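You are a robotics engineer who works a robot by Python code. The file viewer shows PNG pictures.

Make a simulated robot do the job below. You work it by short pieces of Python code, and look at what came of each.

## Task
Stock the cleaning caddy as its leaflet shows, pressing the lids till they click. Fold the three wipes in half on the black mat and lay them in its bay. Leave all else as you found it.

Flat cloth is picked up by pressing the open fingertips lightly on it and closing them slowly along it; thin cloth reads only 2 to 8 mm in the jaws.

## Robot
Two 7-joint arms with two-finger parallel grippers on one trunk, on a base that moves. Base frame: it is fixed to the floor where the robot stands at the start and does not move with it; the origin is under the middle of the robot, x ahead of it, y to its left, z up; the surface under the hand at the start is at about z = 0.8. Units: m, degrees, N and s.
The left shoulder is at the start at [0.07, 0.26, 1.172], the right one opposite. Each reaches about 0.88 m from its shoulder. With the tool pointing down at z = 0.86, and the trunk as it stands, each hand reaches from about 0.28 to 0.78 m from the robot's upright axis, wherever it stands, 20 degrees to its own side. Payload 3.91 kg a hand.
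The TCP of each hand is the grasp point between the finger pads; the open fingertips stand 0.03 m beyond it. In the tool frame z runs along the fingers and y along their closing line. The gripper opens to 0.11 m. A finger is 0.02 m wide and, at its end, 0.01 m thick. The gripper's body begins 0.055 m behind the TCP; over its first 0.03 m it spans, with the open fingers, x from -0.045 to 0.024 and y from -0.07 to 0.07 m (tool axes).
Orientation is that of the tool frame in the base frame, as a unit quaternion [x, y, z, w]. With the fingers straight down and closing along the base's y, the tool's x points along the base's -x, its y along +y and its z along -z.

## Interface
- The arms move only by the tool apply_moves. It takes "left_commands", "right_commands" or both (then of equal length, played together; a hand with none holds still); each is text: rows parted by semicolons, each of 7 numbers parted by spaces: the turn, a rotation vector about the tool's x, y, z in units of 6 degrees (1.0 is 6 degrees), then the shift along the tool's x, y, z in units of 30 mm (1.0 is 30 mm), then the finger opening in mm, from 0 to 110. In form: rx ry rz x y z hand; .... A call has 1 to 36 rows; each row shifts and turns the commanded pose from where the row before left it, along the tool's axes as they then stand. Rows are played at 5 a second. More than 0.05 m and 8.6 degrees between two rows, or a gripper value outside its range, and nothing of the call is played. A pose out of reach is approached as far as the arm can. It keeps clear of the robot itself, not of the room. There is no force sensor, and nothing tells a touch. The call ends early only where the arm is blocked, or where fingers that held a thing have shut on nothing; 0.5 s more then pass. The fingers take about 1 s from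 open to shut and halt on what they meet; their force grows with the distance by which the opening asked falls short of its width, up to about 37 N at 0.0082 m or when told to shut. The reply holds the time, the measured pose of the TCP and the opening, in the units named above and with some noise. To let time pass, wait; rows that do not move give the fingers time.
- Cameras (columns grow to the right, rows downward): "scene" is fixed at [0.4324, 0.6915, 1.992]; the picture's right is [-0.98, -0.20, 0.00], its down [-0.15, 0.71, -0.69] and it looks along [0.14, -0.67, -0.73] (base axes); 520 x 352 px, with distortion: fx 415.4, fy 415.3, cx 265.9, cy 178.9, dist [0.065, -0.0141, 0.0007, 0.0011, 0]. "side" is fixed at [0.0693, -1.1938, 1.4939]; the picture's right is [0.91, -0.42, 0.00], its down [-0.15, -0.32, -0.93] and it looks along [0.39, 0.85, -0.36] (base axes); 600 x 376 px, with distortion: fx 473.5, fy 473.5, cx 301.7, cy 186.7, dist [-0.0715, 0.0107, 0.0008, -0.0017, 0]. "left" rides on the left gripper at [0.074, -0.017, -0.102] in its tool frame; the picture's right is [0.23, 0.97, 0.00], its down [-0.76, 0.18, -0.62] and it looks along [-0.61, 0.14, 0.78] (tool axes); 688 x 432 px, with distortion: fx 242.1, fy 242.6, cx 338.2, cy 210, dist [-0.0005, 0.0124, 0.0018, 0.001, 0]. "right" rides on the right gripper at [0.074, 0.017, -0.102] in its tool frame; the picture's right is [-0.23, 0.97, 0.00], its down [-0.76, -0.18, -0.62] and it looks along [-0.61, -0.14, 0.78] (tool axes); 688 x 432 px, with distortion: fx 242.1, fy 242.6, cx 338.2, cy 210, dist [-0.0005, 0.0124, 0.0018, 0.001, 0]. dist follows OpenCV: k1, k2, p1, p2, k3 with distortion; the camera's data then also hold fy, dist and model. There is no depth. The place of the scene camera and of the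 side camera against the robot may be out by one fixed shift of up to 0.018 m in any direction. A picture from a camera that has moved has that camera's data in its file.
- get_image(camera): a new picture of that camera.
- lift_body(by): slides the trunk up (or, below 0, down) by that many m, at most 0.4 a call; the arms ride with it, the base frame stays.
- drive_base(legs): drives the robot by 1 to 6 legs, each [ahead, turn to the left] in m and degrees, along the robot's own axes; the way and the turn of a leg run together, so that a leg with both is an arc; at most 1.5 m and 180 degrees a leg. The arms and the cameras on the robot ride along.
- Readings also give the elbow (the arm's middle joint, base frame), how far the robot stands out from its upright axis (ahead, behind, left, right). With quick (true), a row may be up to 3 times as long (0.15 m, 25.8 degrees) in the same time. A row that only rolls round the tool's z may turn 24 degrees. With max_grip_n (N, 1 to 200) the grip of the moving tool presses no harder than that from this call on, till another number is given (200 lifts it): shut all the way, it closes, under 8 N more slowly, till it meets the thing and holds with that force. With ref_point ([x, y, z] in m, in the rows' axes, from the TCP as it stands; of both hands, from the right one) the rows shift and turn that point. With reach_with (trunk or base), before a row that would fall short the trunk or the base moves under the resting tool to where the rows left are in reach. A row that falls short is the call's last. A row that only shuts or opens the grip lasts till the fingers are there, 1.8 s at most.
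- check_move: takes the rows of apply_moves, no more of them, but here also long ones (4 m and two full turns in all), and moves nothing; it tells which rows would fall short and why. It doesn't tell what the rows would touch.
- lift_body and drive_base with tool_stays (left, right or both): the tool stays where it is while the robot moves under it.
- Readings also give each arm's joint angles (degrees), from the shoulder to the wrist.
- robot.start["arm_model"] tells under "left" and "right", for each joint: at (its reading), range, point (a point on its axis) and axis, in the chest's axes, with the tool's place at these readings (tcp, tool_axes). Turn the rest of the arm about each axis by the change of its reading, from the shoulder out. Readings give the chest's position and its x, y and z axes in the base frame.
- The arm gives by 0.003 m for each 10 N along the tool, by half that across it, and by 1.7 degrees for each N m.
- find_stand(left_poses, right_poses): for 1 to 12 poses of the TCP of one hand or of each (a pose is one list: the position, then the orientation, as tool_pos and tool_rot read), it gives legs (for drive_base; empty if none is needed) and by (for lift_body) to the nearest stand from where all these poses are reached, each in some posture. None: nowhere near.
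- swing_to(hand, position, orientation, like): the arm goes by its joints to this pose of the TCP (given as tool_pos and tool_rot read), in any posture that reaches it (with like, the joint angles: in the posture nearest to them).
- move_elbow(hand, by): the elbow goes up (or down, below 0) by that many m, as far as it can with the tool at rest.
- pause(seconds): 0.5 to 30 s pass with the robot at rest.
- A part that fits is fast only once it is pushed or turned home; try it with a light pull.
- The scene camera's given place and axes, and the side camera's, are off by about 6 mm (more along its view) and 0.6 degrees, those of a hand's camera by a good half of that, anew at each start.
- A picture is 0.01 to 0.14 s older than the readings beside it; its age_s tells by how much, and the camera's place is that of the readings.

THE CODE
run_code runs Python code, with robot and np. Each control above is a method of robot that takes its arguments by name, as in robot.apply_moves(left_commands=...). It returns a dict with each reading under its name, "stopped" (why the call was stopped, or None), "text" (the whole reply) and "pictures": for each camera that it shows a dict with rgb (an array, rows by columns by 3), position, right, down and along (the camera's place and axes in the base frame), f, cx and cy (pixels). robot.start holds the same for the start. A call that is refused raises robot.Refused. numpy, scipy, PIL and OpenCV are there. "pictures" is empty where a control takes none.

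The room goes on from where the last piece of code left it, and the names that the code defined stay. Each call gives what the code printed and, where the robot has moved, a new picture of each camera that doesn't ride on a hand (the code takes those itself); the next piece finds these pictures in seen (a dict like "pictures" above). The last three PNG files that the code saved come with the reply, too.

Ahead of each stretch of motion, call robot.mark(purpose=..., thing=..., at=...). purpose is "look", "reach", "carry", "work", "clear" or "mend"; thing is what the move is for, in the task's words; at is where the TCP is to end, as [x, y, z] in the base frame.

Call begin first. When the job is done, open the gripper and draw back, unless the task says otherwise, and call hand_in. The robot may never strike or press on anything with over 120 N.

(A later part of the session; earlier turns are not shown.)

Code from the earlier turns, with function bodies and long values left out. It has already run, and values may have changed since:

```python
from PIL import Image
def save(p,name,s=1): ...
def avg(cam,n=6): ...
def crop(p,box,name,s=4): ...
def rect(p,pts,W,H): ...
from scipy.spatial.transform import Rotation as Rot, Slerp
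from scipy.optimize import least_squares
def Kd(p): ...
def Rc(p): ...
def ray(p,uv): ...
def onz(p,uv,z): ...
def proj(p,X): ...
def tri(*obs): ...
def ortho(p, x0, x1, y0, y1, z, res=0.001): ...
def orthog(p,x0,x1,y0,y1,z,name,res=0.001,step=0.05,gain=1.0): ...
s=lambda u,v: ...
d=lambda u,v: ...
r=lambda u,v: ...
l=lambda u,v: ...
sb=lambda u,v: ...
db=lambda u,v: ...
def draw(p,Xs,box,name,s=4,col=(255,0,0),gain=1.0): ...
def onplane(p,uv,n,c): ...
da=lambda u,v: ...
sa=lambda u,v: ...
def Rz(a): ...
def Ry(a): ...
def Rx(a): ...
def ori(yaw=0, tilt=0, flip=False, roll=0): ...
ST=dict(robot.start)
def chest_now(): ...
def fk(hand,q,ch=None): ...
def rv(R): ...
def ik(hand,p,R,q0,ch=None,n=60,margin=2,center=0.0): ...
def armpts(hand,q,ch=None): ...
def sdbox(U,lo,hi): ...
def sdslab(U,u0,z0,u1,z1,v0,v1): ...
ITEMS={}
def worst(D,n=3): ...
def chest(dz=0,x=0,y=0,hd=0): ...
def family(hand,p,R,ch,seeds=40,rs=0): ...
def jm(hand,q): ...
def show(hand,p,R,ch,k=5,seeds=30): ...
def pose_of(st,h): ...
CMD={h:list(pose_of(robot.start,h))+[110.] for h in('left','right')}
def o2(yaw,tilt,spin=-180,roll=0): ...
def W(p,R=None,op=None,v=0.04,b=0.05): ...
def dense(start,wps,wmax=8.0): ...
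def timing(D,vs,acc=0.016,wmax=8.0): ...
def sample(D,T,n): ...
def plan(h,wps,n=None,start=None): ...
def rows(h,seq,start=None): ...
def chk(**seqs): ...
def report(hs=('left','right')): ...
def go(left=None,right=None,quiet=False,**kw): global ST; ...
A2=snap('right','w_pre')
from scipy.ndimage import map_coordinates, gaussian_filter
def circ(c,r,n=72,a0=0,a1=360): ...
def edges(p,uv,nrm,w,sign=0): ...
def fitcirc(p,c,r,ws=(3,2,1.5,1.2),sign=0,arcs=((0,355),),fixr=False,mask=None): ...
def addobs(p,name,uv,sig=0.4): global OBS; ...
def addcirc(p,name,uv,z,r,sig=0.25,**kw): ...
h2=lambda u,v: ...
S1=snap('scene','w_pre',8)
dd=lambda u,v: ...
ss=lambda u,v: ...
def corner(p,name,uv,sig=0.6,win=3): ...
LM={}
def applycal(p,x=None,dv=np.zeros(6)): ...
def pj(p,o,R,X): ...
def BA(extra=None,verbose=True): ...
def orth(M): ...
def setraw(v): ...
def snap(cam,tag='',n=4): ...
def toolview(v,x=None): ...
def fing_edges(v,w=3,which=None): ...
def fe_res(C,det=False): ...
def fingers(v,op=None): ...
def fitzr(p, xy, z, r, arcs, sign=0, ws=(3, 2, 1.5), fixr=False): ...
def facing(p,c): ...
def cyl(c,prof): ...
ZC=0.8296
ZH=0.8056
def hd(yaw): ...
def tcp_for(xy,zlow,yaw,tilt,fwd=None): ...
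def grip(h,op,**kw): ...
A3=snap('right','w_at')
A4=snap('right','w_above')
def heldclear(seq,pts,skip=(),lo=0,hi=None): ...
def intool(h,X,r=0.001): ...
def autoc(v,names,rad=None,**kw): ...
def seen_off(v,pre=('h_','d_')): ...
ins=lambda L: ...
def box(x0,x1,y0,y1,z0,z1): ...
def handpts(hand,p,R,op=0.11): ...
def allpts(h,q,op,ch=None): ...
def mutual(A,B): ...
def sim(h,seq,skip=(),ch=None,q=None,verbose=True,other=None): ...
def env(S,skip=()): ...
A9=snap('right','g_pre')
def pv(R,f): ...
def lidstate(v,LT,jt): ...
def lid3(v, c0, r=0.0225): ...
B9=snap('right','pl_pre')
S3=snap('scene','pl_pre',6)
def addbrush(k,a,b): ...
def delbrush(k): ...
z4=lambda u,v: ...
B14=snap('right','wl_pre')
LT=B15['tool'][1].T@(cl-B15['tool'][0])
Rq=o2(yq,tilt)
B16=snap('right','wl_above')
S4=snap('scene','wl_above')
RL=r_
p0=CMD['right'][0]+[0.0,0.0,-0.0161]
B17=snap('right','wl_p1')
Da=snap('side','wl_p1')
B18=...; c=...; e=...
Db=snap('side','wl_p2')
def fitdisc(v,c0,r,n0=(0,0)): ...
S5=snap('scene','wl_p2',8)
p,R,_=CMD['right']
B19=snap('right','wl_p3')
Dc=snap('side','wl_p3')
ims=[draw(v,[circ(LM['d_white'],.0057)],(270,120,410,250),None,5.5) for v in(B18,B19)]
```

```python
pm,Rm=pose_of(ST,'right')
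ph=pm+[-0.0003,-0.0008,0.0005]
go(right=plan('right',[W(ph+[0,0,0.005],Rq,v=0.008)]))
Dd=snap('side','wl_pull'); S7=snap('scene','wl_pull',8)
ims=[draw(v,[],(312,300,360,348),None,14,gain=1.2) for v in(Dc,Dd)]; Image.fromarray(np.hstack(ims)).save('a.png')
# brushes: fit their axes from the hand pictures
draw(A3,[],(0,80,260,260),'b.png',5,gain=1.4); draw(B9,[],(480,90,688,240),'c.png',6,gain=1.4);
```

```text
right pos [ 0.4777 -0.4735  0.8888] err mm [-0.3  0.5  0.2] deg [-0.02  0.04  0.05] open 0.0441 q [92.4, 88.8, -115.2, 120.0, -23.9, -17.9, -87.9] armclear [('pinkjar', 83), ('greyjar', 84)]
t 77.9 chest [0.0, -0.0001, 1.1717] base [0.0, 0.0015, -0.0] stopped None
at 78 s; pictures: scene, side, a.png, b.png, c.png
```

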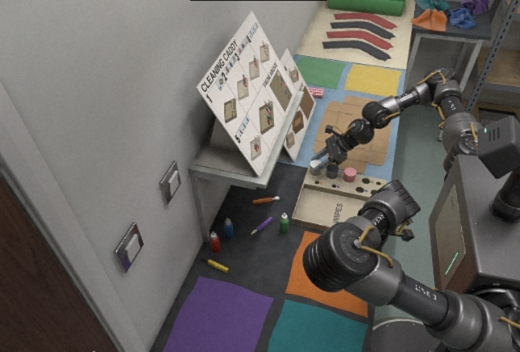

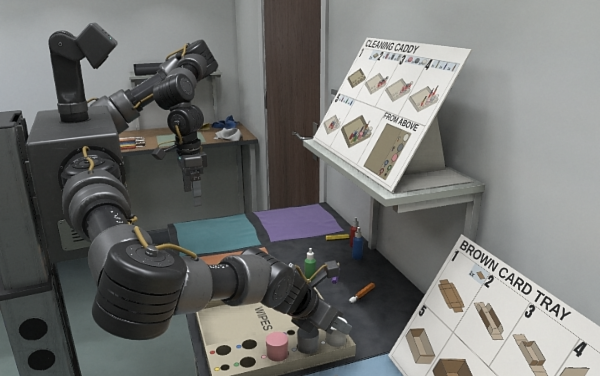

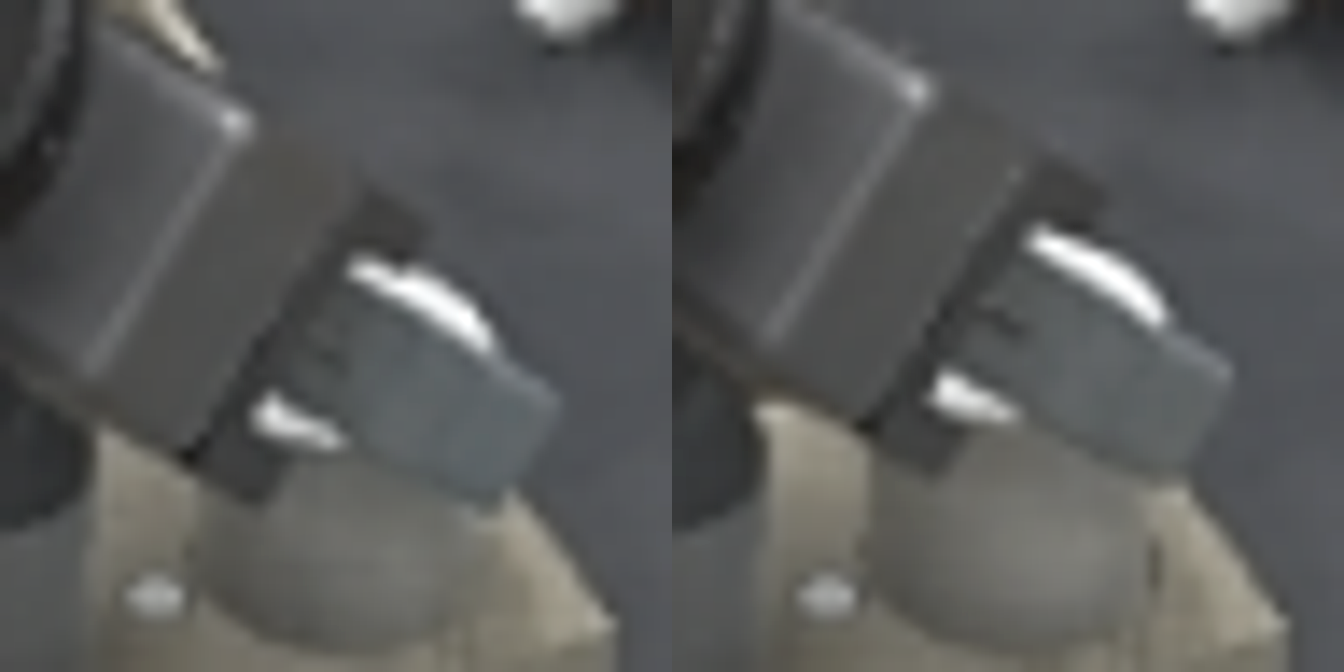

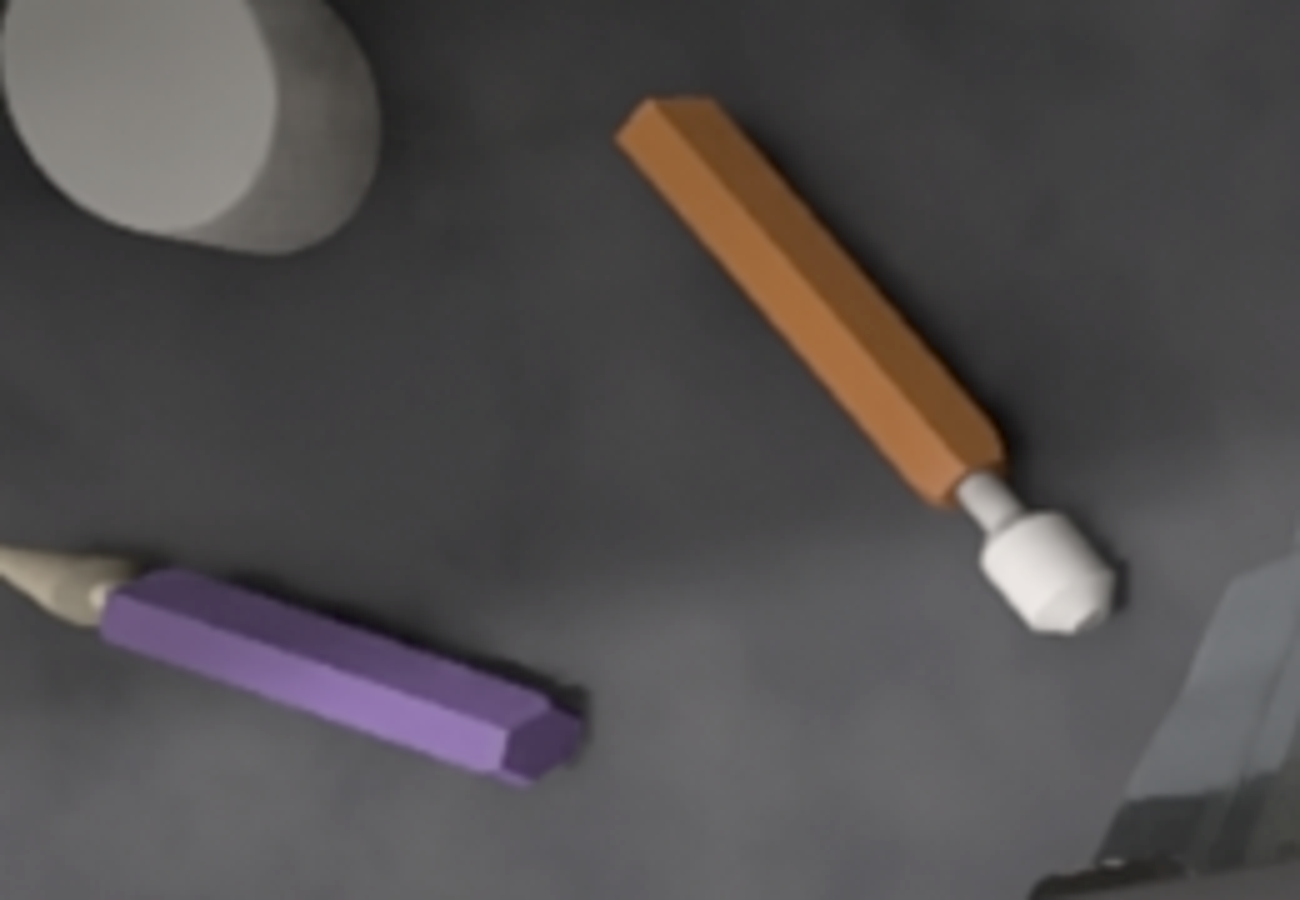

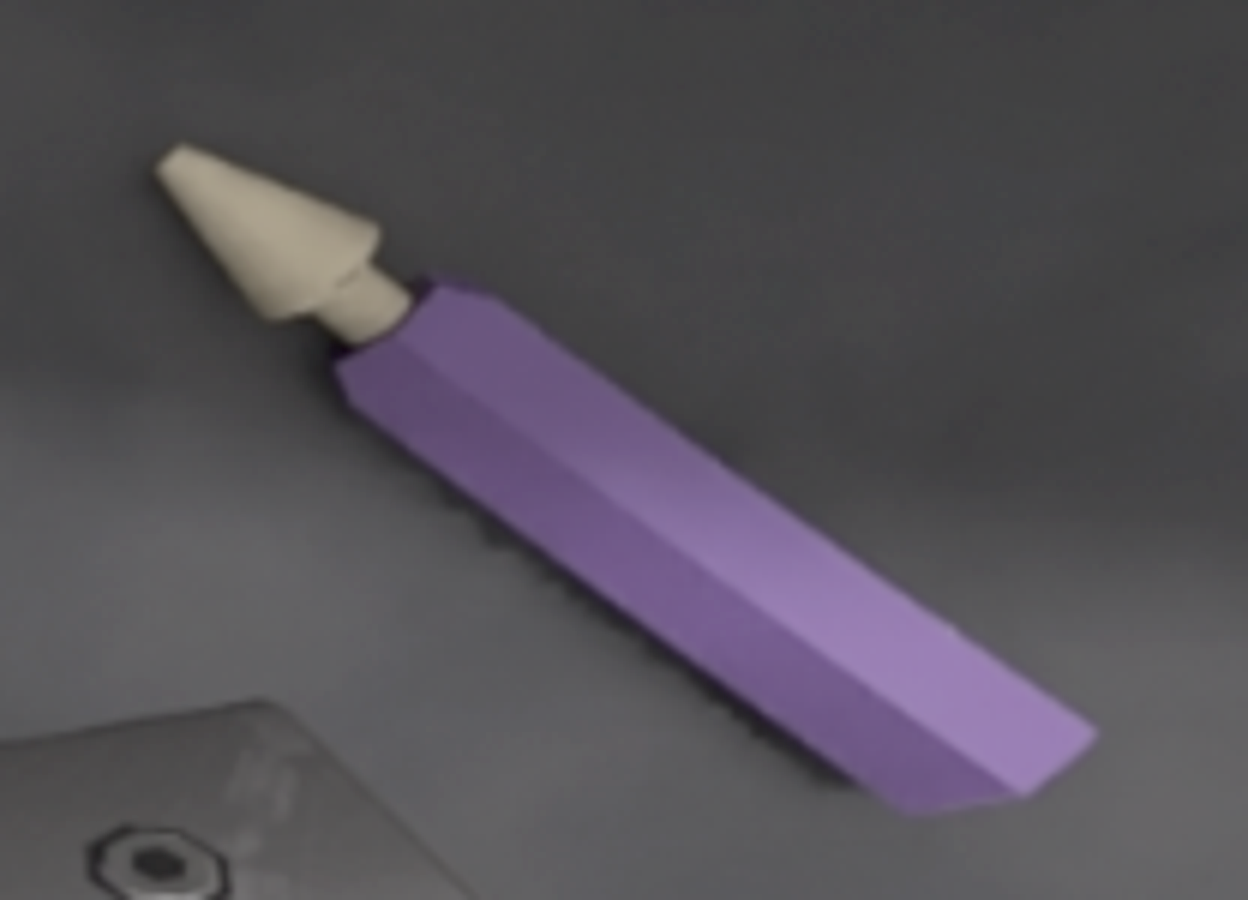

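```python
go(right=plan('right',[W(ph,v=0.005)]),quiet=True)
robot.mark(purpose='clear',thing='white lid',at=list(ph+[0,0,0.05]))
grip('right',62)
ITEMS['whitejar']=(*LM['h_white'][:2],.023,.866)
from scipy.spatial import ConvexHull
def hexv(b,h,L,rb,roll=0,up=(0,0,1)):
    h=np.array(h,float)/np.linalg.norm(h); s_=np.cross(up,h); s_/=np.linalg.norm(s_); u=np.cross(h,s_)
    a=np.radians(np.arange(6)*60+roll); ring=np.cos(a)[:,None]*s_+np.sin(a)[:,None]*u
    return np.vstack([b+rb*ring,b+h*(L-0.004)+rb*ring,b+h*L+0.72*rb*ring])
def hull_samples(v,V,step=2.0):
    uv=proj(v,V); H=ConvexHull(uv).vertices; out=[]
    for i,j in zip(H,np.roll(H,-1)):
        n=int(np.linalg.norm(uv[j]-uv[i])/step)
        for t in (np.arange(n)+.5)/max(n,1): out.append((i,j,t))
    I=np.array([o[0] for o in out]);J=np.array([o[1] for o in out]);T=np.array([o[2] for o in out])[:,None]
    tg=uv[J]-uv[I]; N=np.c_[tg[:,1],-tg[:,0]]/np.linalg.norm(tg,axis=1)[:,None]
    return I,J,T,N
def chroma(v):
    if '_c' not in v:
        im=gaussian_filter(v['rgb'].astype(float),(0.6,0.6,0)); c=im-im.mean(2,keepdims=True); v['_c']={'_f':c*3}
    return v['_c']
def fitsil(views,model,x0,scale,ws=(4,3,2,1.5),prior=None,masks=None,usechroma=True):
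    x=np.array(x0,float)
    for w in ws:
        S=[]
        for k,v in enumerate(views):
            V=model(x,v); I,J,T,N=hull_samples(v,V); uv=proj(v,V[I]*(1-T)+V[J]*T); E,ok=edges(chroma(v) if usechroma else v,uv,N,w)
            if masks and masks[k] is not None: ok&=masks[k](uv)
            S.append((v,I[ok],J[ok],T[ok],N[ok],E[ok]))
        def f(x):
            r_=[]
            for v,I,J,T,N,E in S:
                if len(I): V=model(x,v); r_.append(((proj(v,V[I]*(1-T)+V[J]*T)-E)*N).sum(1))
            if prior: r_.append(prior(x))
            return np.concatenate(r_)
        sol=least_squares(f,x,x_scale=scale,loss='cauchy',f_scale=0.5); x=sol.x
    return x,round(float(np.median(np.abs(sol.fun))),2),len(sol.fun)
def hullline(v,V):
    H=ConvexHull(proj(v,V)).vertices; return V[np.r_[H,H[0]]]
bm=lambda x,v=None:hexv(np.array([x[0],x[1],x[5]]),hd(x[2]),x[3],x[4])
BR={}
a=onz(A2,z4(755,300),.804); b=onz(A2,z4(990,585),.804); ang=np.degrees(np.arctan2(*(b-a)[[1,0]]))
BR['orange']=fitsil([A2,A3,A4],bm,[a[0],a[1],ang,.075,.008,.804],[.001,.001,1,.001,.001,.001]); print(BR['orange'])
a=onz(A2,z4(668,672),.804); b=LM['pb_tip']; ang=np.degrees(np.arctan2(*(b-a)[[1,0]]))
BR['purple']=fitsil([A2,A3,A4,A9,B9],bm,[a[0],a[1],ang,.075,.008,.804],[.001,.001,1,.001,.001,.001]); print(BR['purple'])
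a=onz(B9,h2(564,94),.804); b=onz(S1,np.array([110,605])/6+[190,160]-.5,.804); ang=np.degrees(np.arctan2(*(b-a)[[1,0]]))
P_=BR['purple'][0]
BR['yellow']=fitsil([B9,B14,S1,S3],bm,[a[0],a[1],ang,P_[3],P_[4],P_[5]],[.001,.001,1,.001,.001,.001],prior=lambda x:(x[3:]-P_[3:])/.0003,masks=[None,lambda uv:uv[:,1]>42,None,None],ws=(3,2,1.5)); print(BR['yellow'])
draw(A3,[hullline(A3,bm(BR[k][0])) for k in('orange','purple')],(0,80,260,260),'a.png',5,gain=1.4)
ims=[draw(B14,[hullline(B14,bm(BR['yellow'][0]))],(60,0,180,120),None,6,gain=1.4),draw(S1,[hullline(S1,bm(BR['yellow'][0]))],(190,235,240,285),None,14.4,gain=1.8)]; Image.fromarray(np.hstack(ims)).save('b.png')
print('tips',onz(A3,np.array([1068,612])/5+[0,80]-.5,.8045),onz(B9,np.array([170,158])/6+[480,90]-.5,.8045),onz(S1,np.array([65,596])/6+[190,160]-.5,.8045))
```

```text
right pos [ 0.4782 -0.4739  0.8835] err mm [ 0.2  0.1 -0.1] deg [0.09 0.06 0.09] open 0.0619 q [91.6, 88.4, -115.7, 119.5, -22.5, -17.9, -88.5] armclear [('pinkjar', 78), ('greyjar', 79)]
t 79.3 chest [0.0002, -0.0003, 1.1718] base [0.0, 0.0015, -0.0] stopped None
(array([   0.7008,   -0.2911, -156.1706,    0.0727,    0.0082,    0.8034]), 0.04, 286)
(array([ 0.6189, -0.23  , 55.0046,  0.0718,  0.0081,  0.8038]), 0.22, 501)
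(array([  0.7186,   0.0061, -15.9063,   0.0718,   0.0081,   0.8042]), 0.24, 181)
tips [ 0.6111 -0.3291  0.8045] [ 0.6768 -0.1473  0.8045] [ 0.8166 -0.0171  0.8045]
at 79 s; pictures: scene, side, a.png, b.png
```

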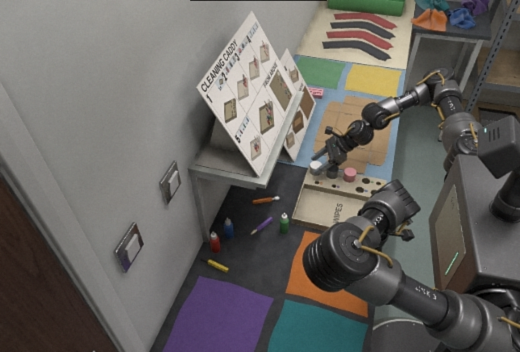

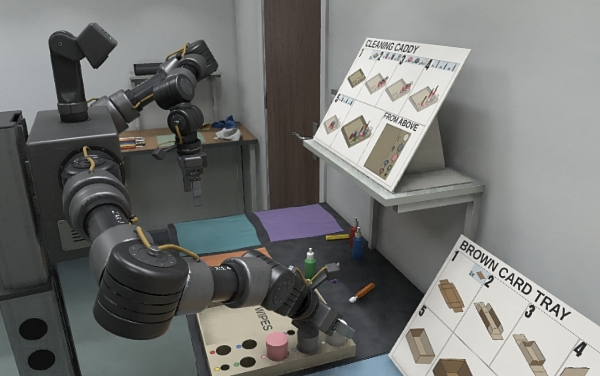

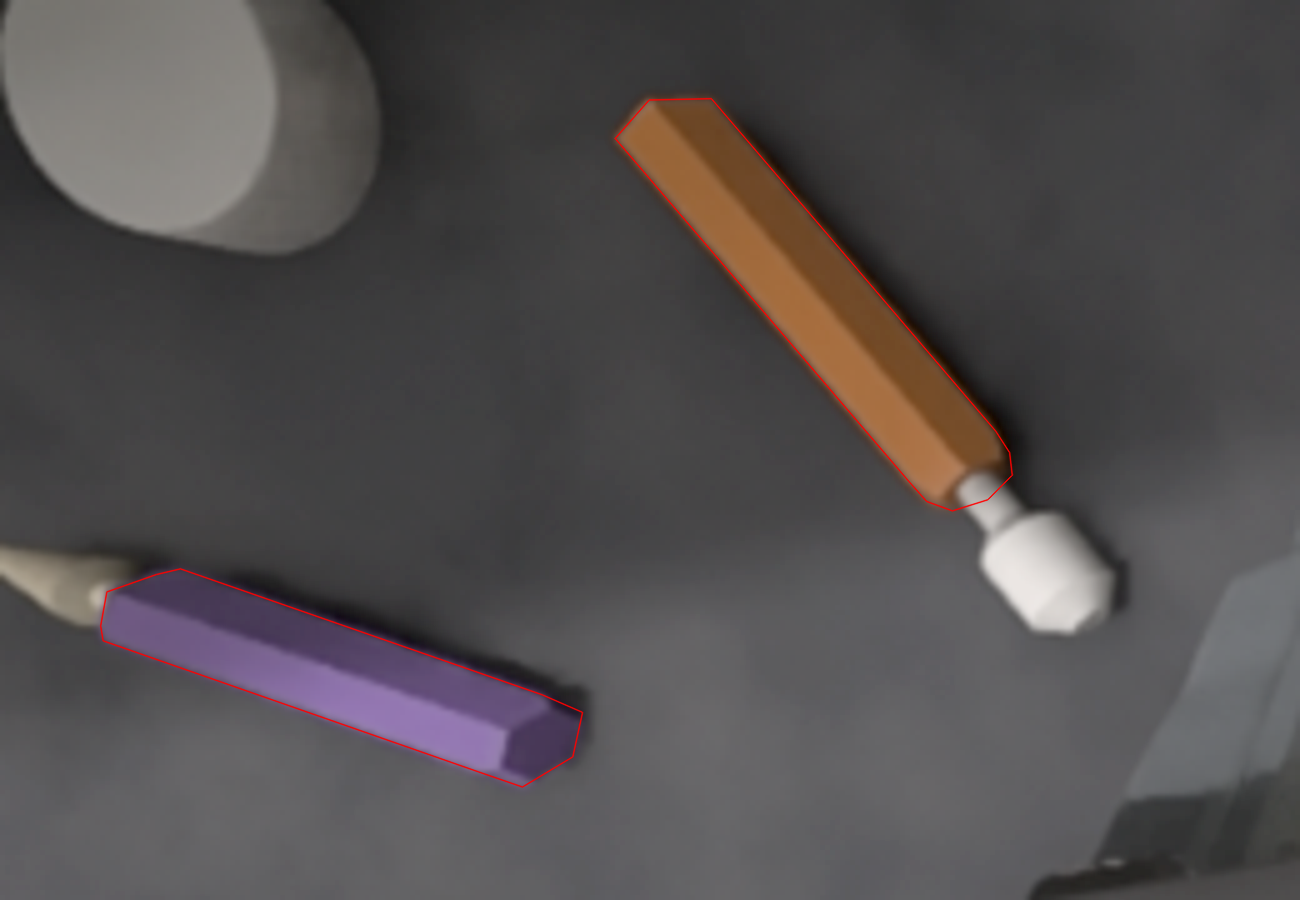

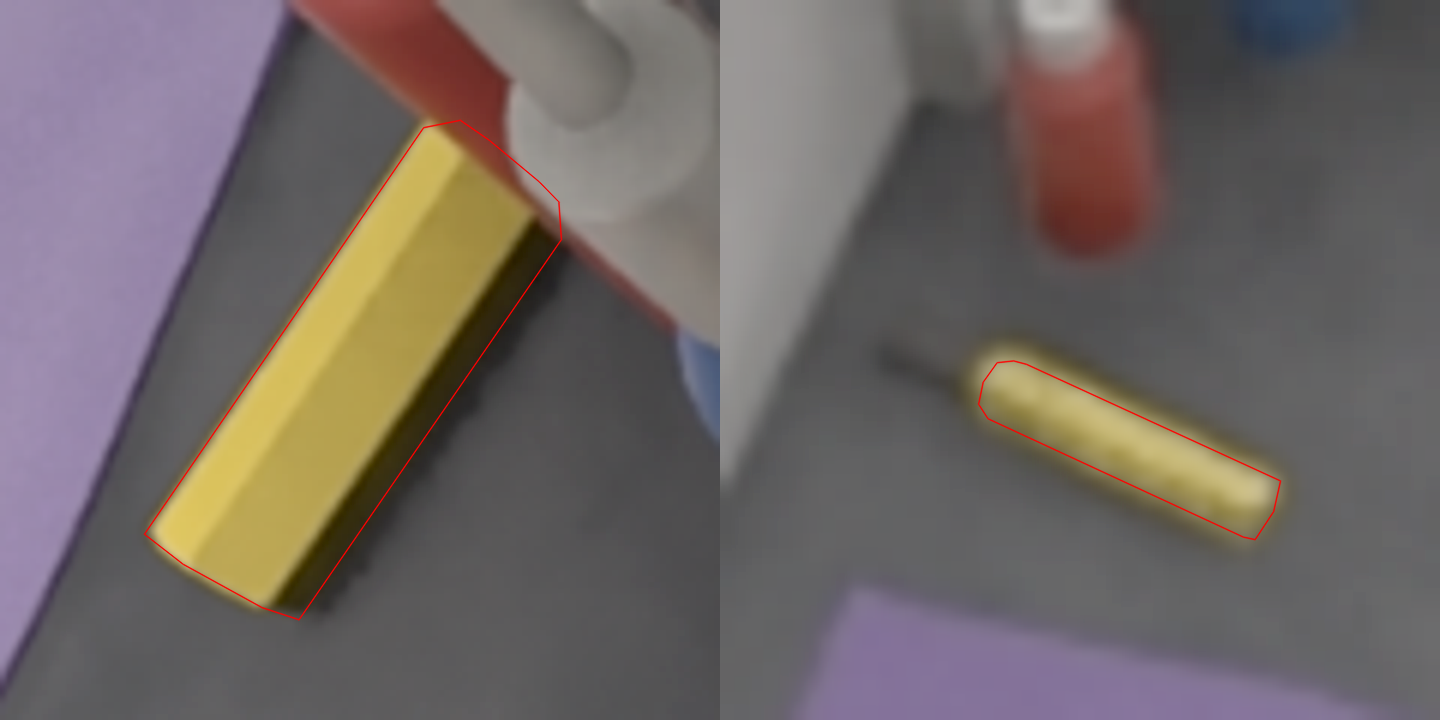

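```python
ZB=0.804
def brush(k): x=BR[k][0]; return np.array([x[0],x[1],ZB]),hd(x[2]),x[2]
for k,kk in(('orange','or'),('purple','pu'),('yellow','ye')):
    b,h,_=brush(k); addbrush(kk,b,b+0.1*h)
def rotpath(R0,R1,n=3):
    sl=Slerp([0,1],Rot.from_matrix([R0,R1])); return [sl(t).as_matrix() for t in np.linspace(0,1,n+1)[1:]]
b,h,ang=brush('orange'); yaw=ang+180; tilt=45; s0=0.058
g=tcp_for(b+s0*h,0.799,yaw,tilt); Rg=o2(yaw,tilt); p=CMD['right'][0]
seq=plan('right',[W(p+[0.008,0.006,0.04],b=0.025),W(g+[-0.06,-0.035,0.065],Rg,40,b=0.05),W(g-0.03*Rg[:,2],v=0.03)]); q=sim('right',seq,skip=('whitejar',))
q=sim('right',plan('right',[W(g)],start=seq[-1]),q=q,skip=('table',)+tuple('orB%d'%i for i in range(9)))
bT=Rg.T@(b-g); hT=Rg.T@h; print(bT,hT)
for yq in(110,90,70,50,-70,-96,-120):
    Rq=o2(yq,45,0); pl=np.r_[LM['h_orange'][:2],ZH]-Rq@bT; Rs=rotpath(Rg,Rq,3); print(yq,np.degrees(np.linalg.norm(rv(Rg.T@Rq))).round(),(Rq@hT).round(2))
    sim('right',plan('right',[W(g+[-0.03,-0.01,0.04]),W([0.52,-0.34,0.93]),W([0.48,-0.36,0.96],Rs[0]),W([0.47,-0.39,0.96],Rs[1]),W(pl+[0,0,0.06],Rq),W(pl)],start=[g,Rg,16]),q=q,skip=('table',)+tuple('orB%d'%i for i in range(9)))
```

```text
right 9 rows; q [  86.   57. -113.  103.  -19.  -20.  -81.] ikerr 0.0001 jm 23 other 241 arm [('baywall', 76), ('whitejar', 79), ('caddy', 80)] hand [('orB6', 15), ('orB7', 16), ('orB5', 19), ('orB8', 21)]
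right 3 rows; q [  83.   53. -113.   97.  -17.  -19.  -82.] ikerr 0.0001 jm 34 other 241 arm [('baywall', 56), ('caddy', 64), ('whitejar', 66)] hand [('baywall', 19), ('caddy', 43), ('puB0', 51), ('puB1', 58)]
[ 0.0345 -0.      0.0675] [-0.7071  0.     -0.7071]
110 122.0 [-0. -0.  1.]
right 22 rows; q [  94.   53. -120.   66.  -73.   57.  -10.] ikerr 0.0002 jm 6 other 241 arm [('shelf', -14), ('rails', 8), ('leaflet', 16)] hand [('whitejar', 7), ('caddy', 20), ('greyjar', 21), ('baywall', 21)]
90 135.0 [-0. -0.  1.]
right 24 rows; q [  92.   68. -112.   84.  -54.   45.   23.] ikerr 0.0002 jm 17 other 241 arm [('shelf', 42), ('rails', 63), ('baywall', 64)] hand [('whitejar', 7), ('greyjar', 15), ('caddy', 20), ('baywall', 21)]
70 148.0 [-0. -0.  1.]
right 26 rows; q [  92.   78. -114.   99.  -37.   31.   48.] ikerr 0.0002 jm 16 other 241 arm [('baywall', 64), ('caddy', 71), ('whitejar', 72)] hand [('whitejar', 2), ('greyjar', 16), ('caddy', 20), ('baywall', 21)]
50 162.0 [-0.  0.  1.]
right 27 rows; q [  94.   85. -117.  111.  -27.   12.   66.] ikerr 0.0002 jm 15 other 241 arm [('baywall', 65), ('caddy', 71), ('greyjar', 72)] hand [('whitejar', 3), ('caddy', 20), ('baywall', 21), ('greyjar', 21)]
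-70 118.0 [0. 0. 1.]
right 22 rows; q [ 107.   18. -145.  120.  -82.  -18. -100.] ikerr 0.0070 jm 2 other 153 arm [('baywall', 64), ('caddy', 71), ('whitejar', 72)] hand [('caddy', 20), ('baywall', 21), ('whitejar', 31), ('greyjar', 32)]
-96 105.0 [0. 0. 1.]
right 20 rows; q [ 106.   15. -145.  103.  -82.    3.  -94.] ikerr 0.0063 jm 2 other 175 arm [('shelf', 35), ('leaflet', 56), ('baywall', 64)] hand [('caddy', 20), ('baywall', 21), ('whitejar', 28), ('greyjar', 36)]
-120 96.0 [0. 0. 1.]
right 19 rows; q [ 104.   16. -145.   89.  -82.   19.  -90.] ikerr 0.0242 jm 2 other 222 arm [('shelf', -14), ('leaflet', 6), ('baywall', 64)] hand [('caddy', 20), ('baywall', 21), ('whitejar', 22), ('greyjar', 43)]
at 79 s; pictures: none, as the robot has not moved
```

```python
s0=0.0615
g=tcp_for(b+s0*h,0.799,yaw,tilt)
seq=plan('right',[W(p+[0.008,0.006,0.04],b=0.025),W(g+[-0.06,-0.035,0.065],Rg,40,b=0.05),W(g-0.03*Rg[:,2],v=0.03)])
robot.mark(purpose='reach',thing='orange brush',at=list(g))
go(right=seq)
C1=snap('right','ob_pre'); D6=snap('side','ob_pre',6)
x0=BR['orange'][0]
fo=fitsil([C1],bm,x0,[.001,.001,1,.001,.001,.001],prior=lambda x:(x[3:]-x0[3:])/.0002); print(fo)
draw(C1,[hullline(C1,bm(fo[0]))],(0,0,688,300),'a.png',2,gain=1.3); crop(D6,(250,300,370,376),'b.png',10)
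```

```text
right pos [ 0.6117 -0.329   0.8478] err mm [-0.5  1.2 -0.7] deg [ 0.03  0.21 -0.19] open 0.0409 q [87.3, 56.7, -116.3, 103.5, -17.9, -20.6, -80.0] armclear [('baywall', 76), ('whitejar', 78)]
t 81.7 chest [0.0, -0.0002, 1.1727] base [0.0, 0.0015, -0.0] stopped None
(array([   0.7013,   -0.2905, -156.2363,    0.0727,    0.0082,    0.8035]), 0.16, 114)
at 82 s; pictures: scene, side, a.png, b.png
```

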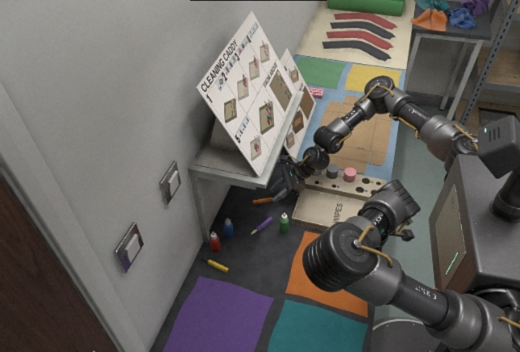

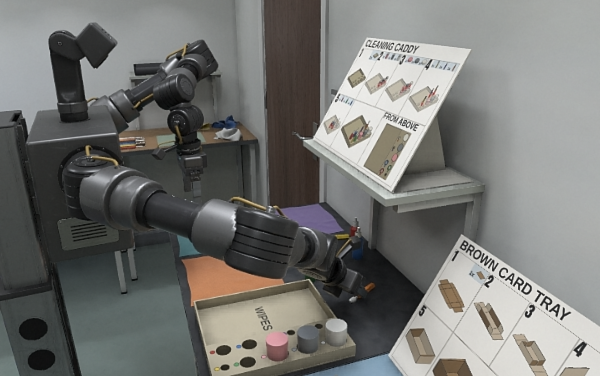

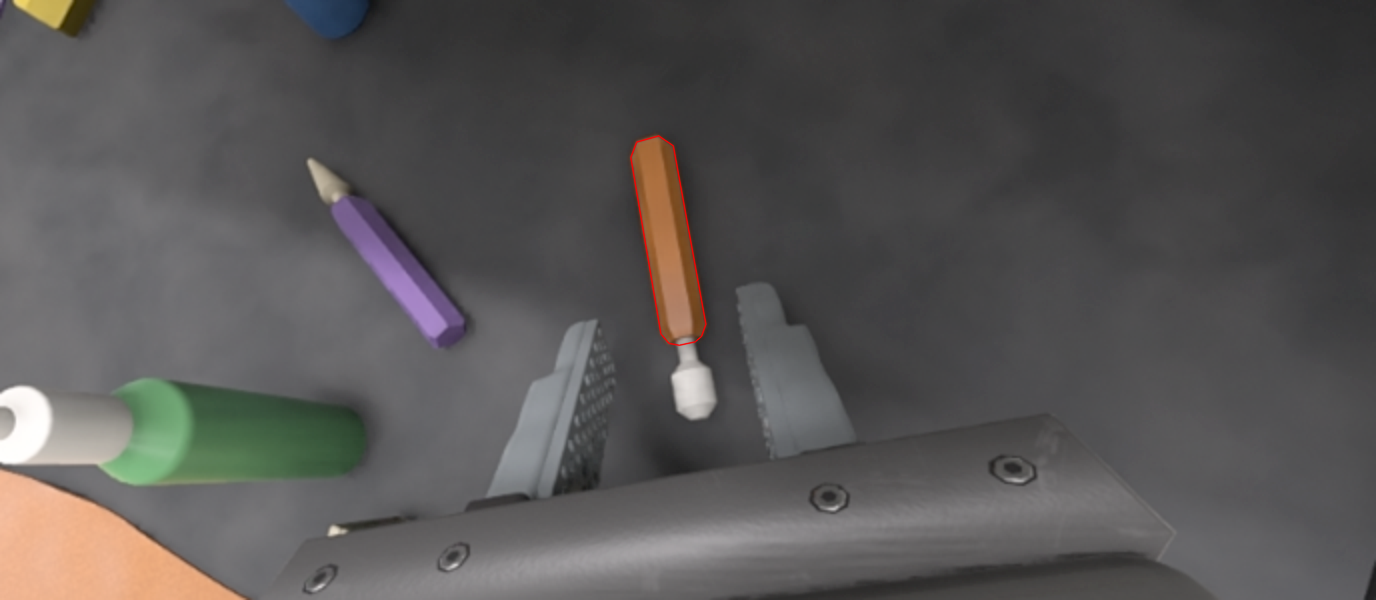

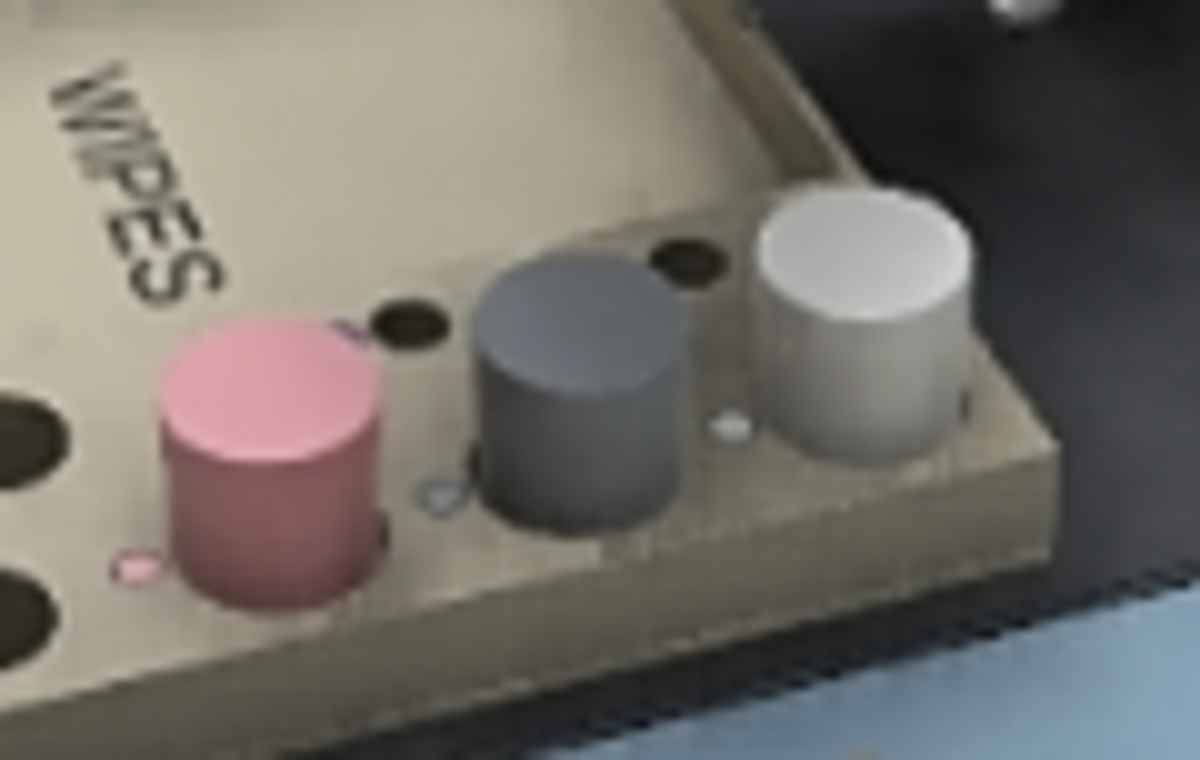

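```python
x=fo[0]; b=np.array([x[0],x[1],ZB]); h=hd(x[2])
err=np.array(ST['right_tool_pos'])-CMD['right'][0]
g=tcp_for(b+s0*h,0.7985,yaw,tilt)-err*[0.8,0.8,0.3]
go(right=plan('right',[W(g,op=34,v=0.012)]))
grip('right',0,max_grip_n=20)
C2=snap('right','ob_grip')
def bmr(x,v=None): return hexv(np.array([x[0],x[1],x[5]]),hd(x[2]),x[3],x[4],x[6])
x0=np.r_[fo[0],0]
for r0 in(0,20):
    x0[6]=r0; f2=fitsil([C2],bmr,x0,[.001,.001,1,.001,.001,.001,5],prior=lambda x:(x[3:6]-x0[3:6])/.0002,masks=[lambda uv:uv[:,1]<155]); print(f2)
    if r0==0: f20=f2
draw(C2,[hullline(C2,bmr(f20[0]))],(240,60,440,250),'a.png',5,gain=1.3);
```

```text
right pos [ 0.6318 -0.3221  0.8279] err mm [-0.8 -0.1  0.9] deg [ 0.04 -0.05 -0.08] open 0.0333 q [84.4, 53.0, -115.9, 97.8, -15.6, -19.1, -80.9] armclear [('baywall', 56), ('caddy', 64)]
t 82.9 chest [-0.0002, -0.0004, 1.1728] base [0.0, 0.0015, -0.0] stopped None
right pos [ 0.6316 -0.3209  0.8278] err mm [-1.   1.1  0.8] deg [-0.03 -0.22 -0.11] open 0.0147 q [84.3, 53.1, -115.8, 98.0, -15.3, -19.4, -81.1] armclear [('baywall', 57), ('caddy', 64)]
t 84.2 chest [-0.0001, -0.0001, 1.1727] base [0.0, 0.0015, -0.0] stopped None
(array([   0.7018,   -0.29  , -156.5479,    0.0727,    0.0082,    0.8035,    0.2375]), 0.18, 86)
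(array([   0.7018,   -0.29  , -156.5502,    0.0727,    0.0081,    0.8035,    0.6852]), 0.18, 86)
at 84 s; pictures: scene, side, a.png
```

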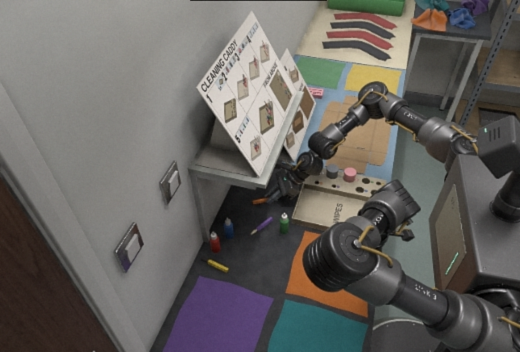

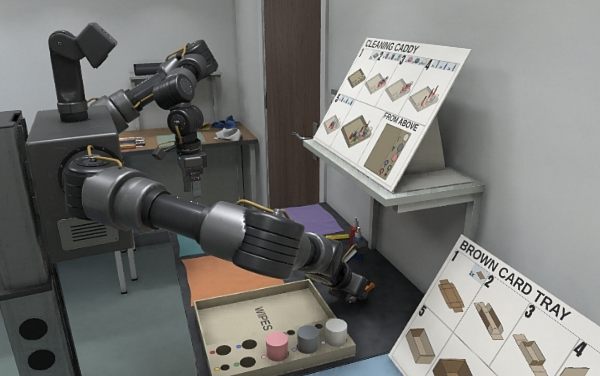

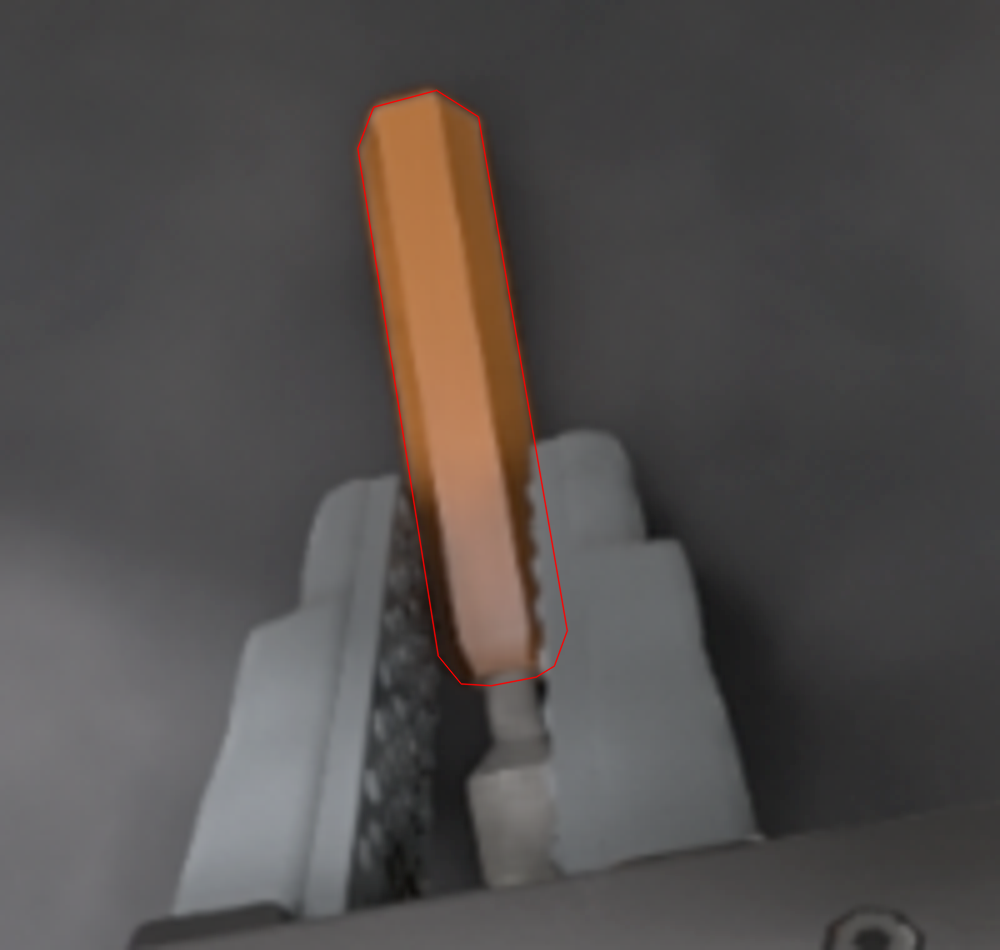

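```python
x=f20[0]; p_,R_=C2['tool']; bT=R_.T@(np.array([x[0],x[1],x[5]])-p_); hT=R_.T@hd(x[2]); uT=R_.T@np.array([0,0,1.]); print(bT,hT)
def upright(Rq,hT):
    v=Rq@hT; ax=np.cross(v,[0,0,1.]); return Rot.from_rotvec(ax/np.linalg.norm(ax)*np.arcsin(np.linalg.norm(ax))).as_matrix()@Rq
delbrush('or')
Rq=upright(o2(84,45,0),hT); ab=np.r_[LM['h_orange'][:2],ZC+0.008]-Rq@bT; Rs=rotpath(Rg,Rq,3); print(ab)
BP=np.c_[bT+np.linspace(0,.1,8)[:,None]*hT,np.full(8,.008)]
seq=plan('right',[W(g+[-0.015,-0.006,0.04],b=0.03),W([0.54,-0.37,0.925],Rs[0],b=0.1),W([0.485,-0.41,0.955],Rs[1],b=0.1),W(ab+[0,0,0.02],Rq,b=0.012),W(ab,v=0.015)])
sim('right',[(a,b_,15) for a,b_,_ in seq],skip=('table',)); heldclear(seq,BP,('table',)); chk(right=seq)
```

```text
[ 0.0368 -0.0001  0.0716] [-0.7051 -0.0043 -0.7091]
[ 0.4755 -0.4379  0.9143]
right 21 rows; q [  94.   73. -107.   90.  -55.   41.   32.] ikerr 0.0002 jm 23 other 241 arm [('shelf', 49), ('baywall', 66), ('rails', 72)] hand [('baywall', 22), ('whitejar', 30), ('greyjar', 37), ('caddy', 46)]
held [('caddy', 0), ('whitejar', 27), ('baywall', 38), ('greyjar', 42)]
right every row is in reach
at 84 s; pictures: scene, side
```

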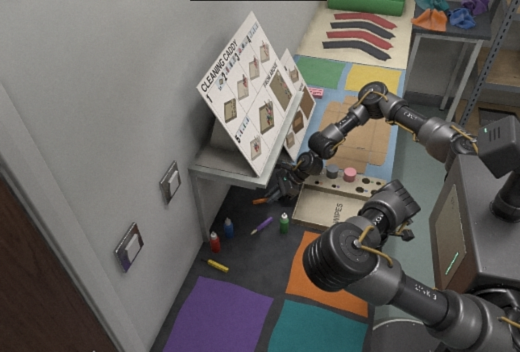

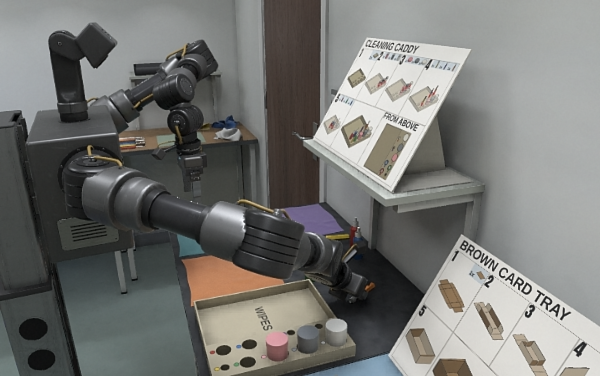

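```python
heldclear(seq,BP,(),lo=2,hi=-3)
robot.mark(purpose='carry',thing='orange brush',at=list(ab-[0,0,0.03]))
go(right=seq)
C3=snap('right','ob_above'); D7=snap('side','ob_above',8); S8=snap('scene','ob_above',8)
def held(v,bT,hT,uT,L=.0725,rb=.0082): p_,R_=v['tool']; return hexv(p_+R_@bT,R_@hT,L,rb,0,R_@uT)
V=held(C3,bT,hT,uT)
draw(C3,[hullline(C3,V)]+[circ(LM[k],.009) for k in('h_orange','h_purple')]+[circ(LM[k],.0057) for k in('d_orange','d_purple','d_white')]+[LM['cc1'],LM['cc3']],(0,0,688,300),'a.png',2)
ims=[draw(D7,[hullline(D7,V),circ(LM['h_orange'],.009)],(295,285,345,345),None,14),draw(S8,[hullline(S8,V),circ(LM['h_orange'],.009)],(295,140,345,200),None,14)]; Image.fromarray(np.hstack(ims)).save('b.png')
```

```text
held [('caddy', 24), ('whitejar', 27), ('baywall', 38), ('table', 43)]
right pos [ 0.4752 -0.4378  0.9144] err mm [-0.3  0.1  0.1] deg [0.07 0.23 0.29] open 0.0147 q [94.5, 73.1, -107.3, 90.3, -55.5, 41.6, 31.3] armclear [('shelf', 86), ('rails', 96)]
t 88.8 chest [0.0003, -0.0003, 1.1714] base [0.0, 0.0015, -0.0] stopped None
at 89 s; pictures: scene, side, a.png, b.png
```

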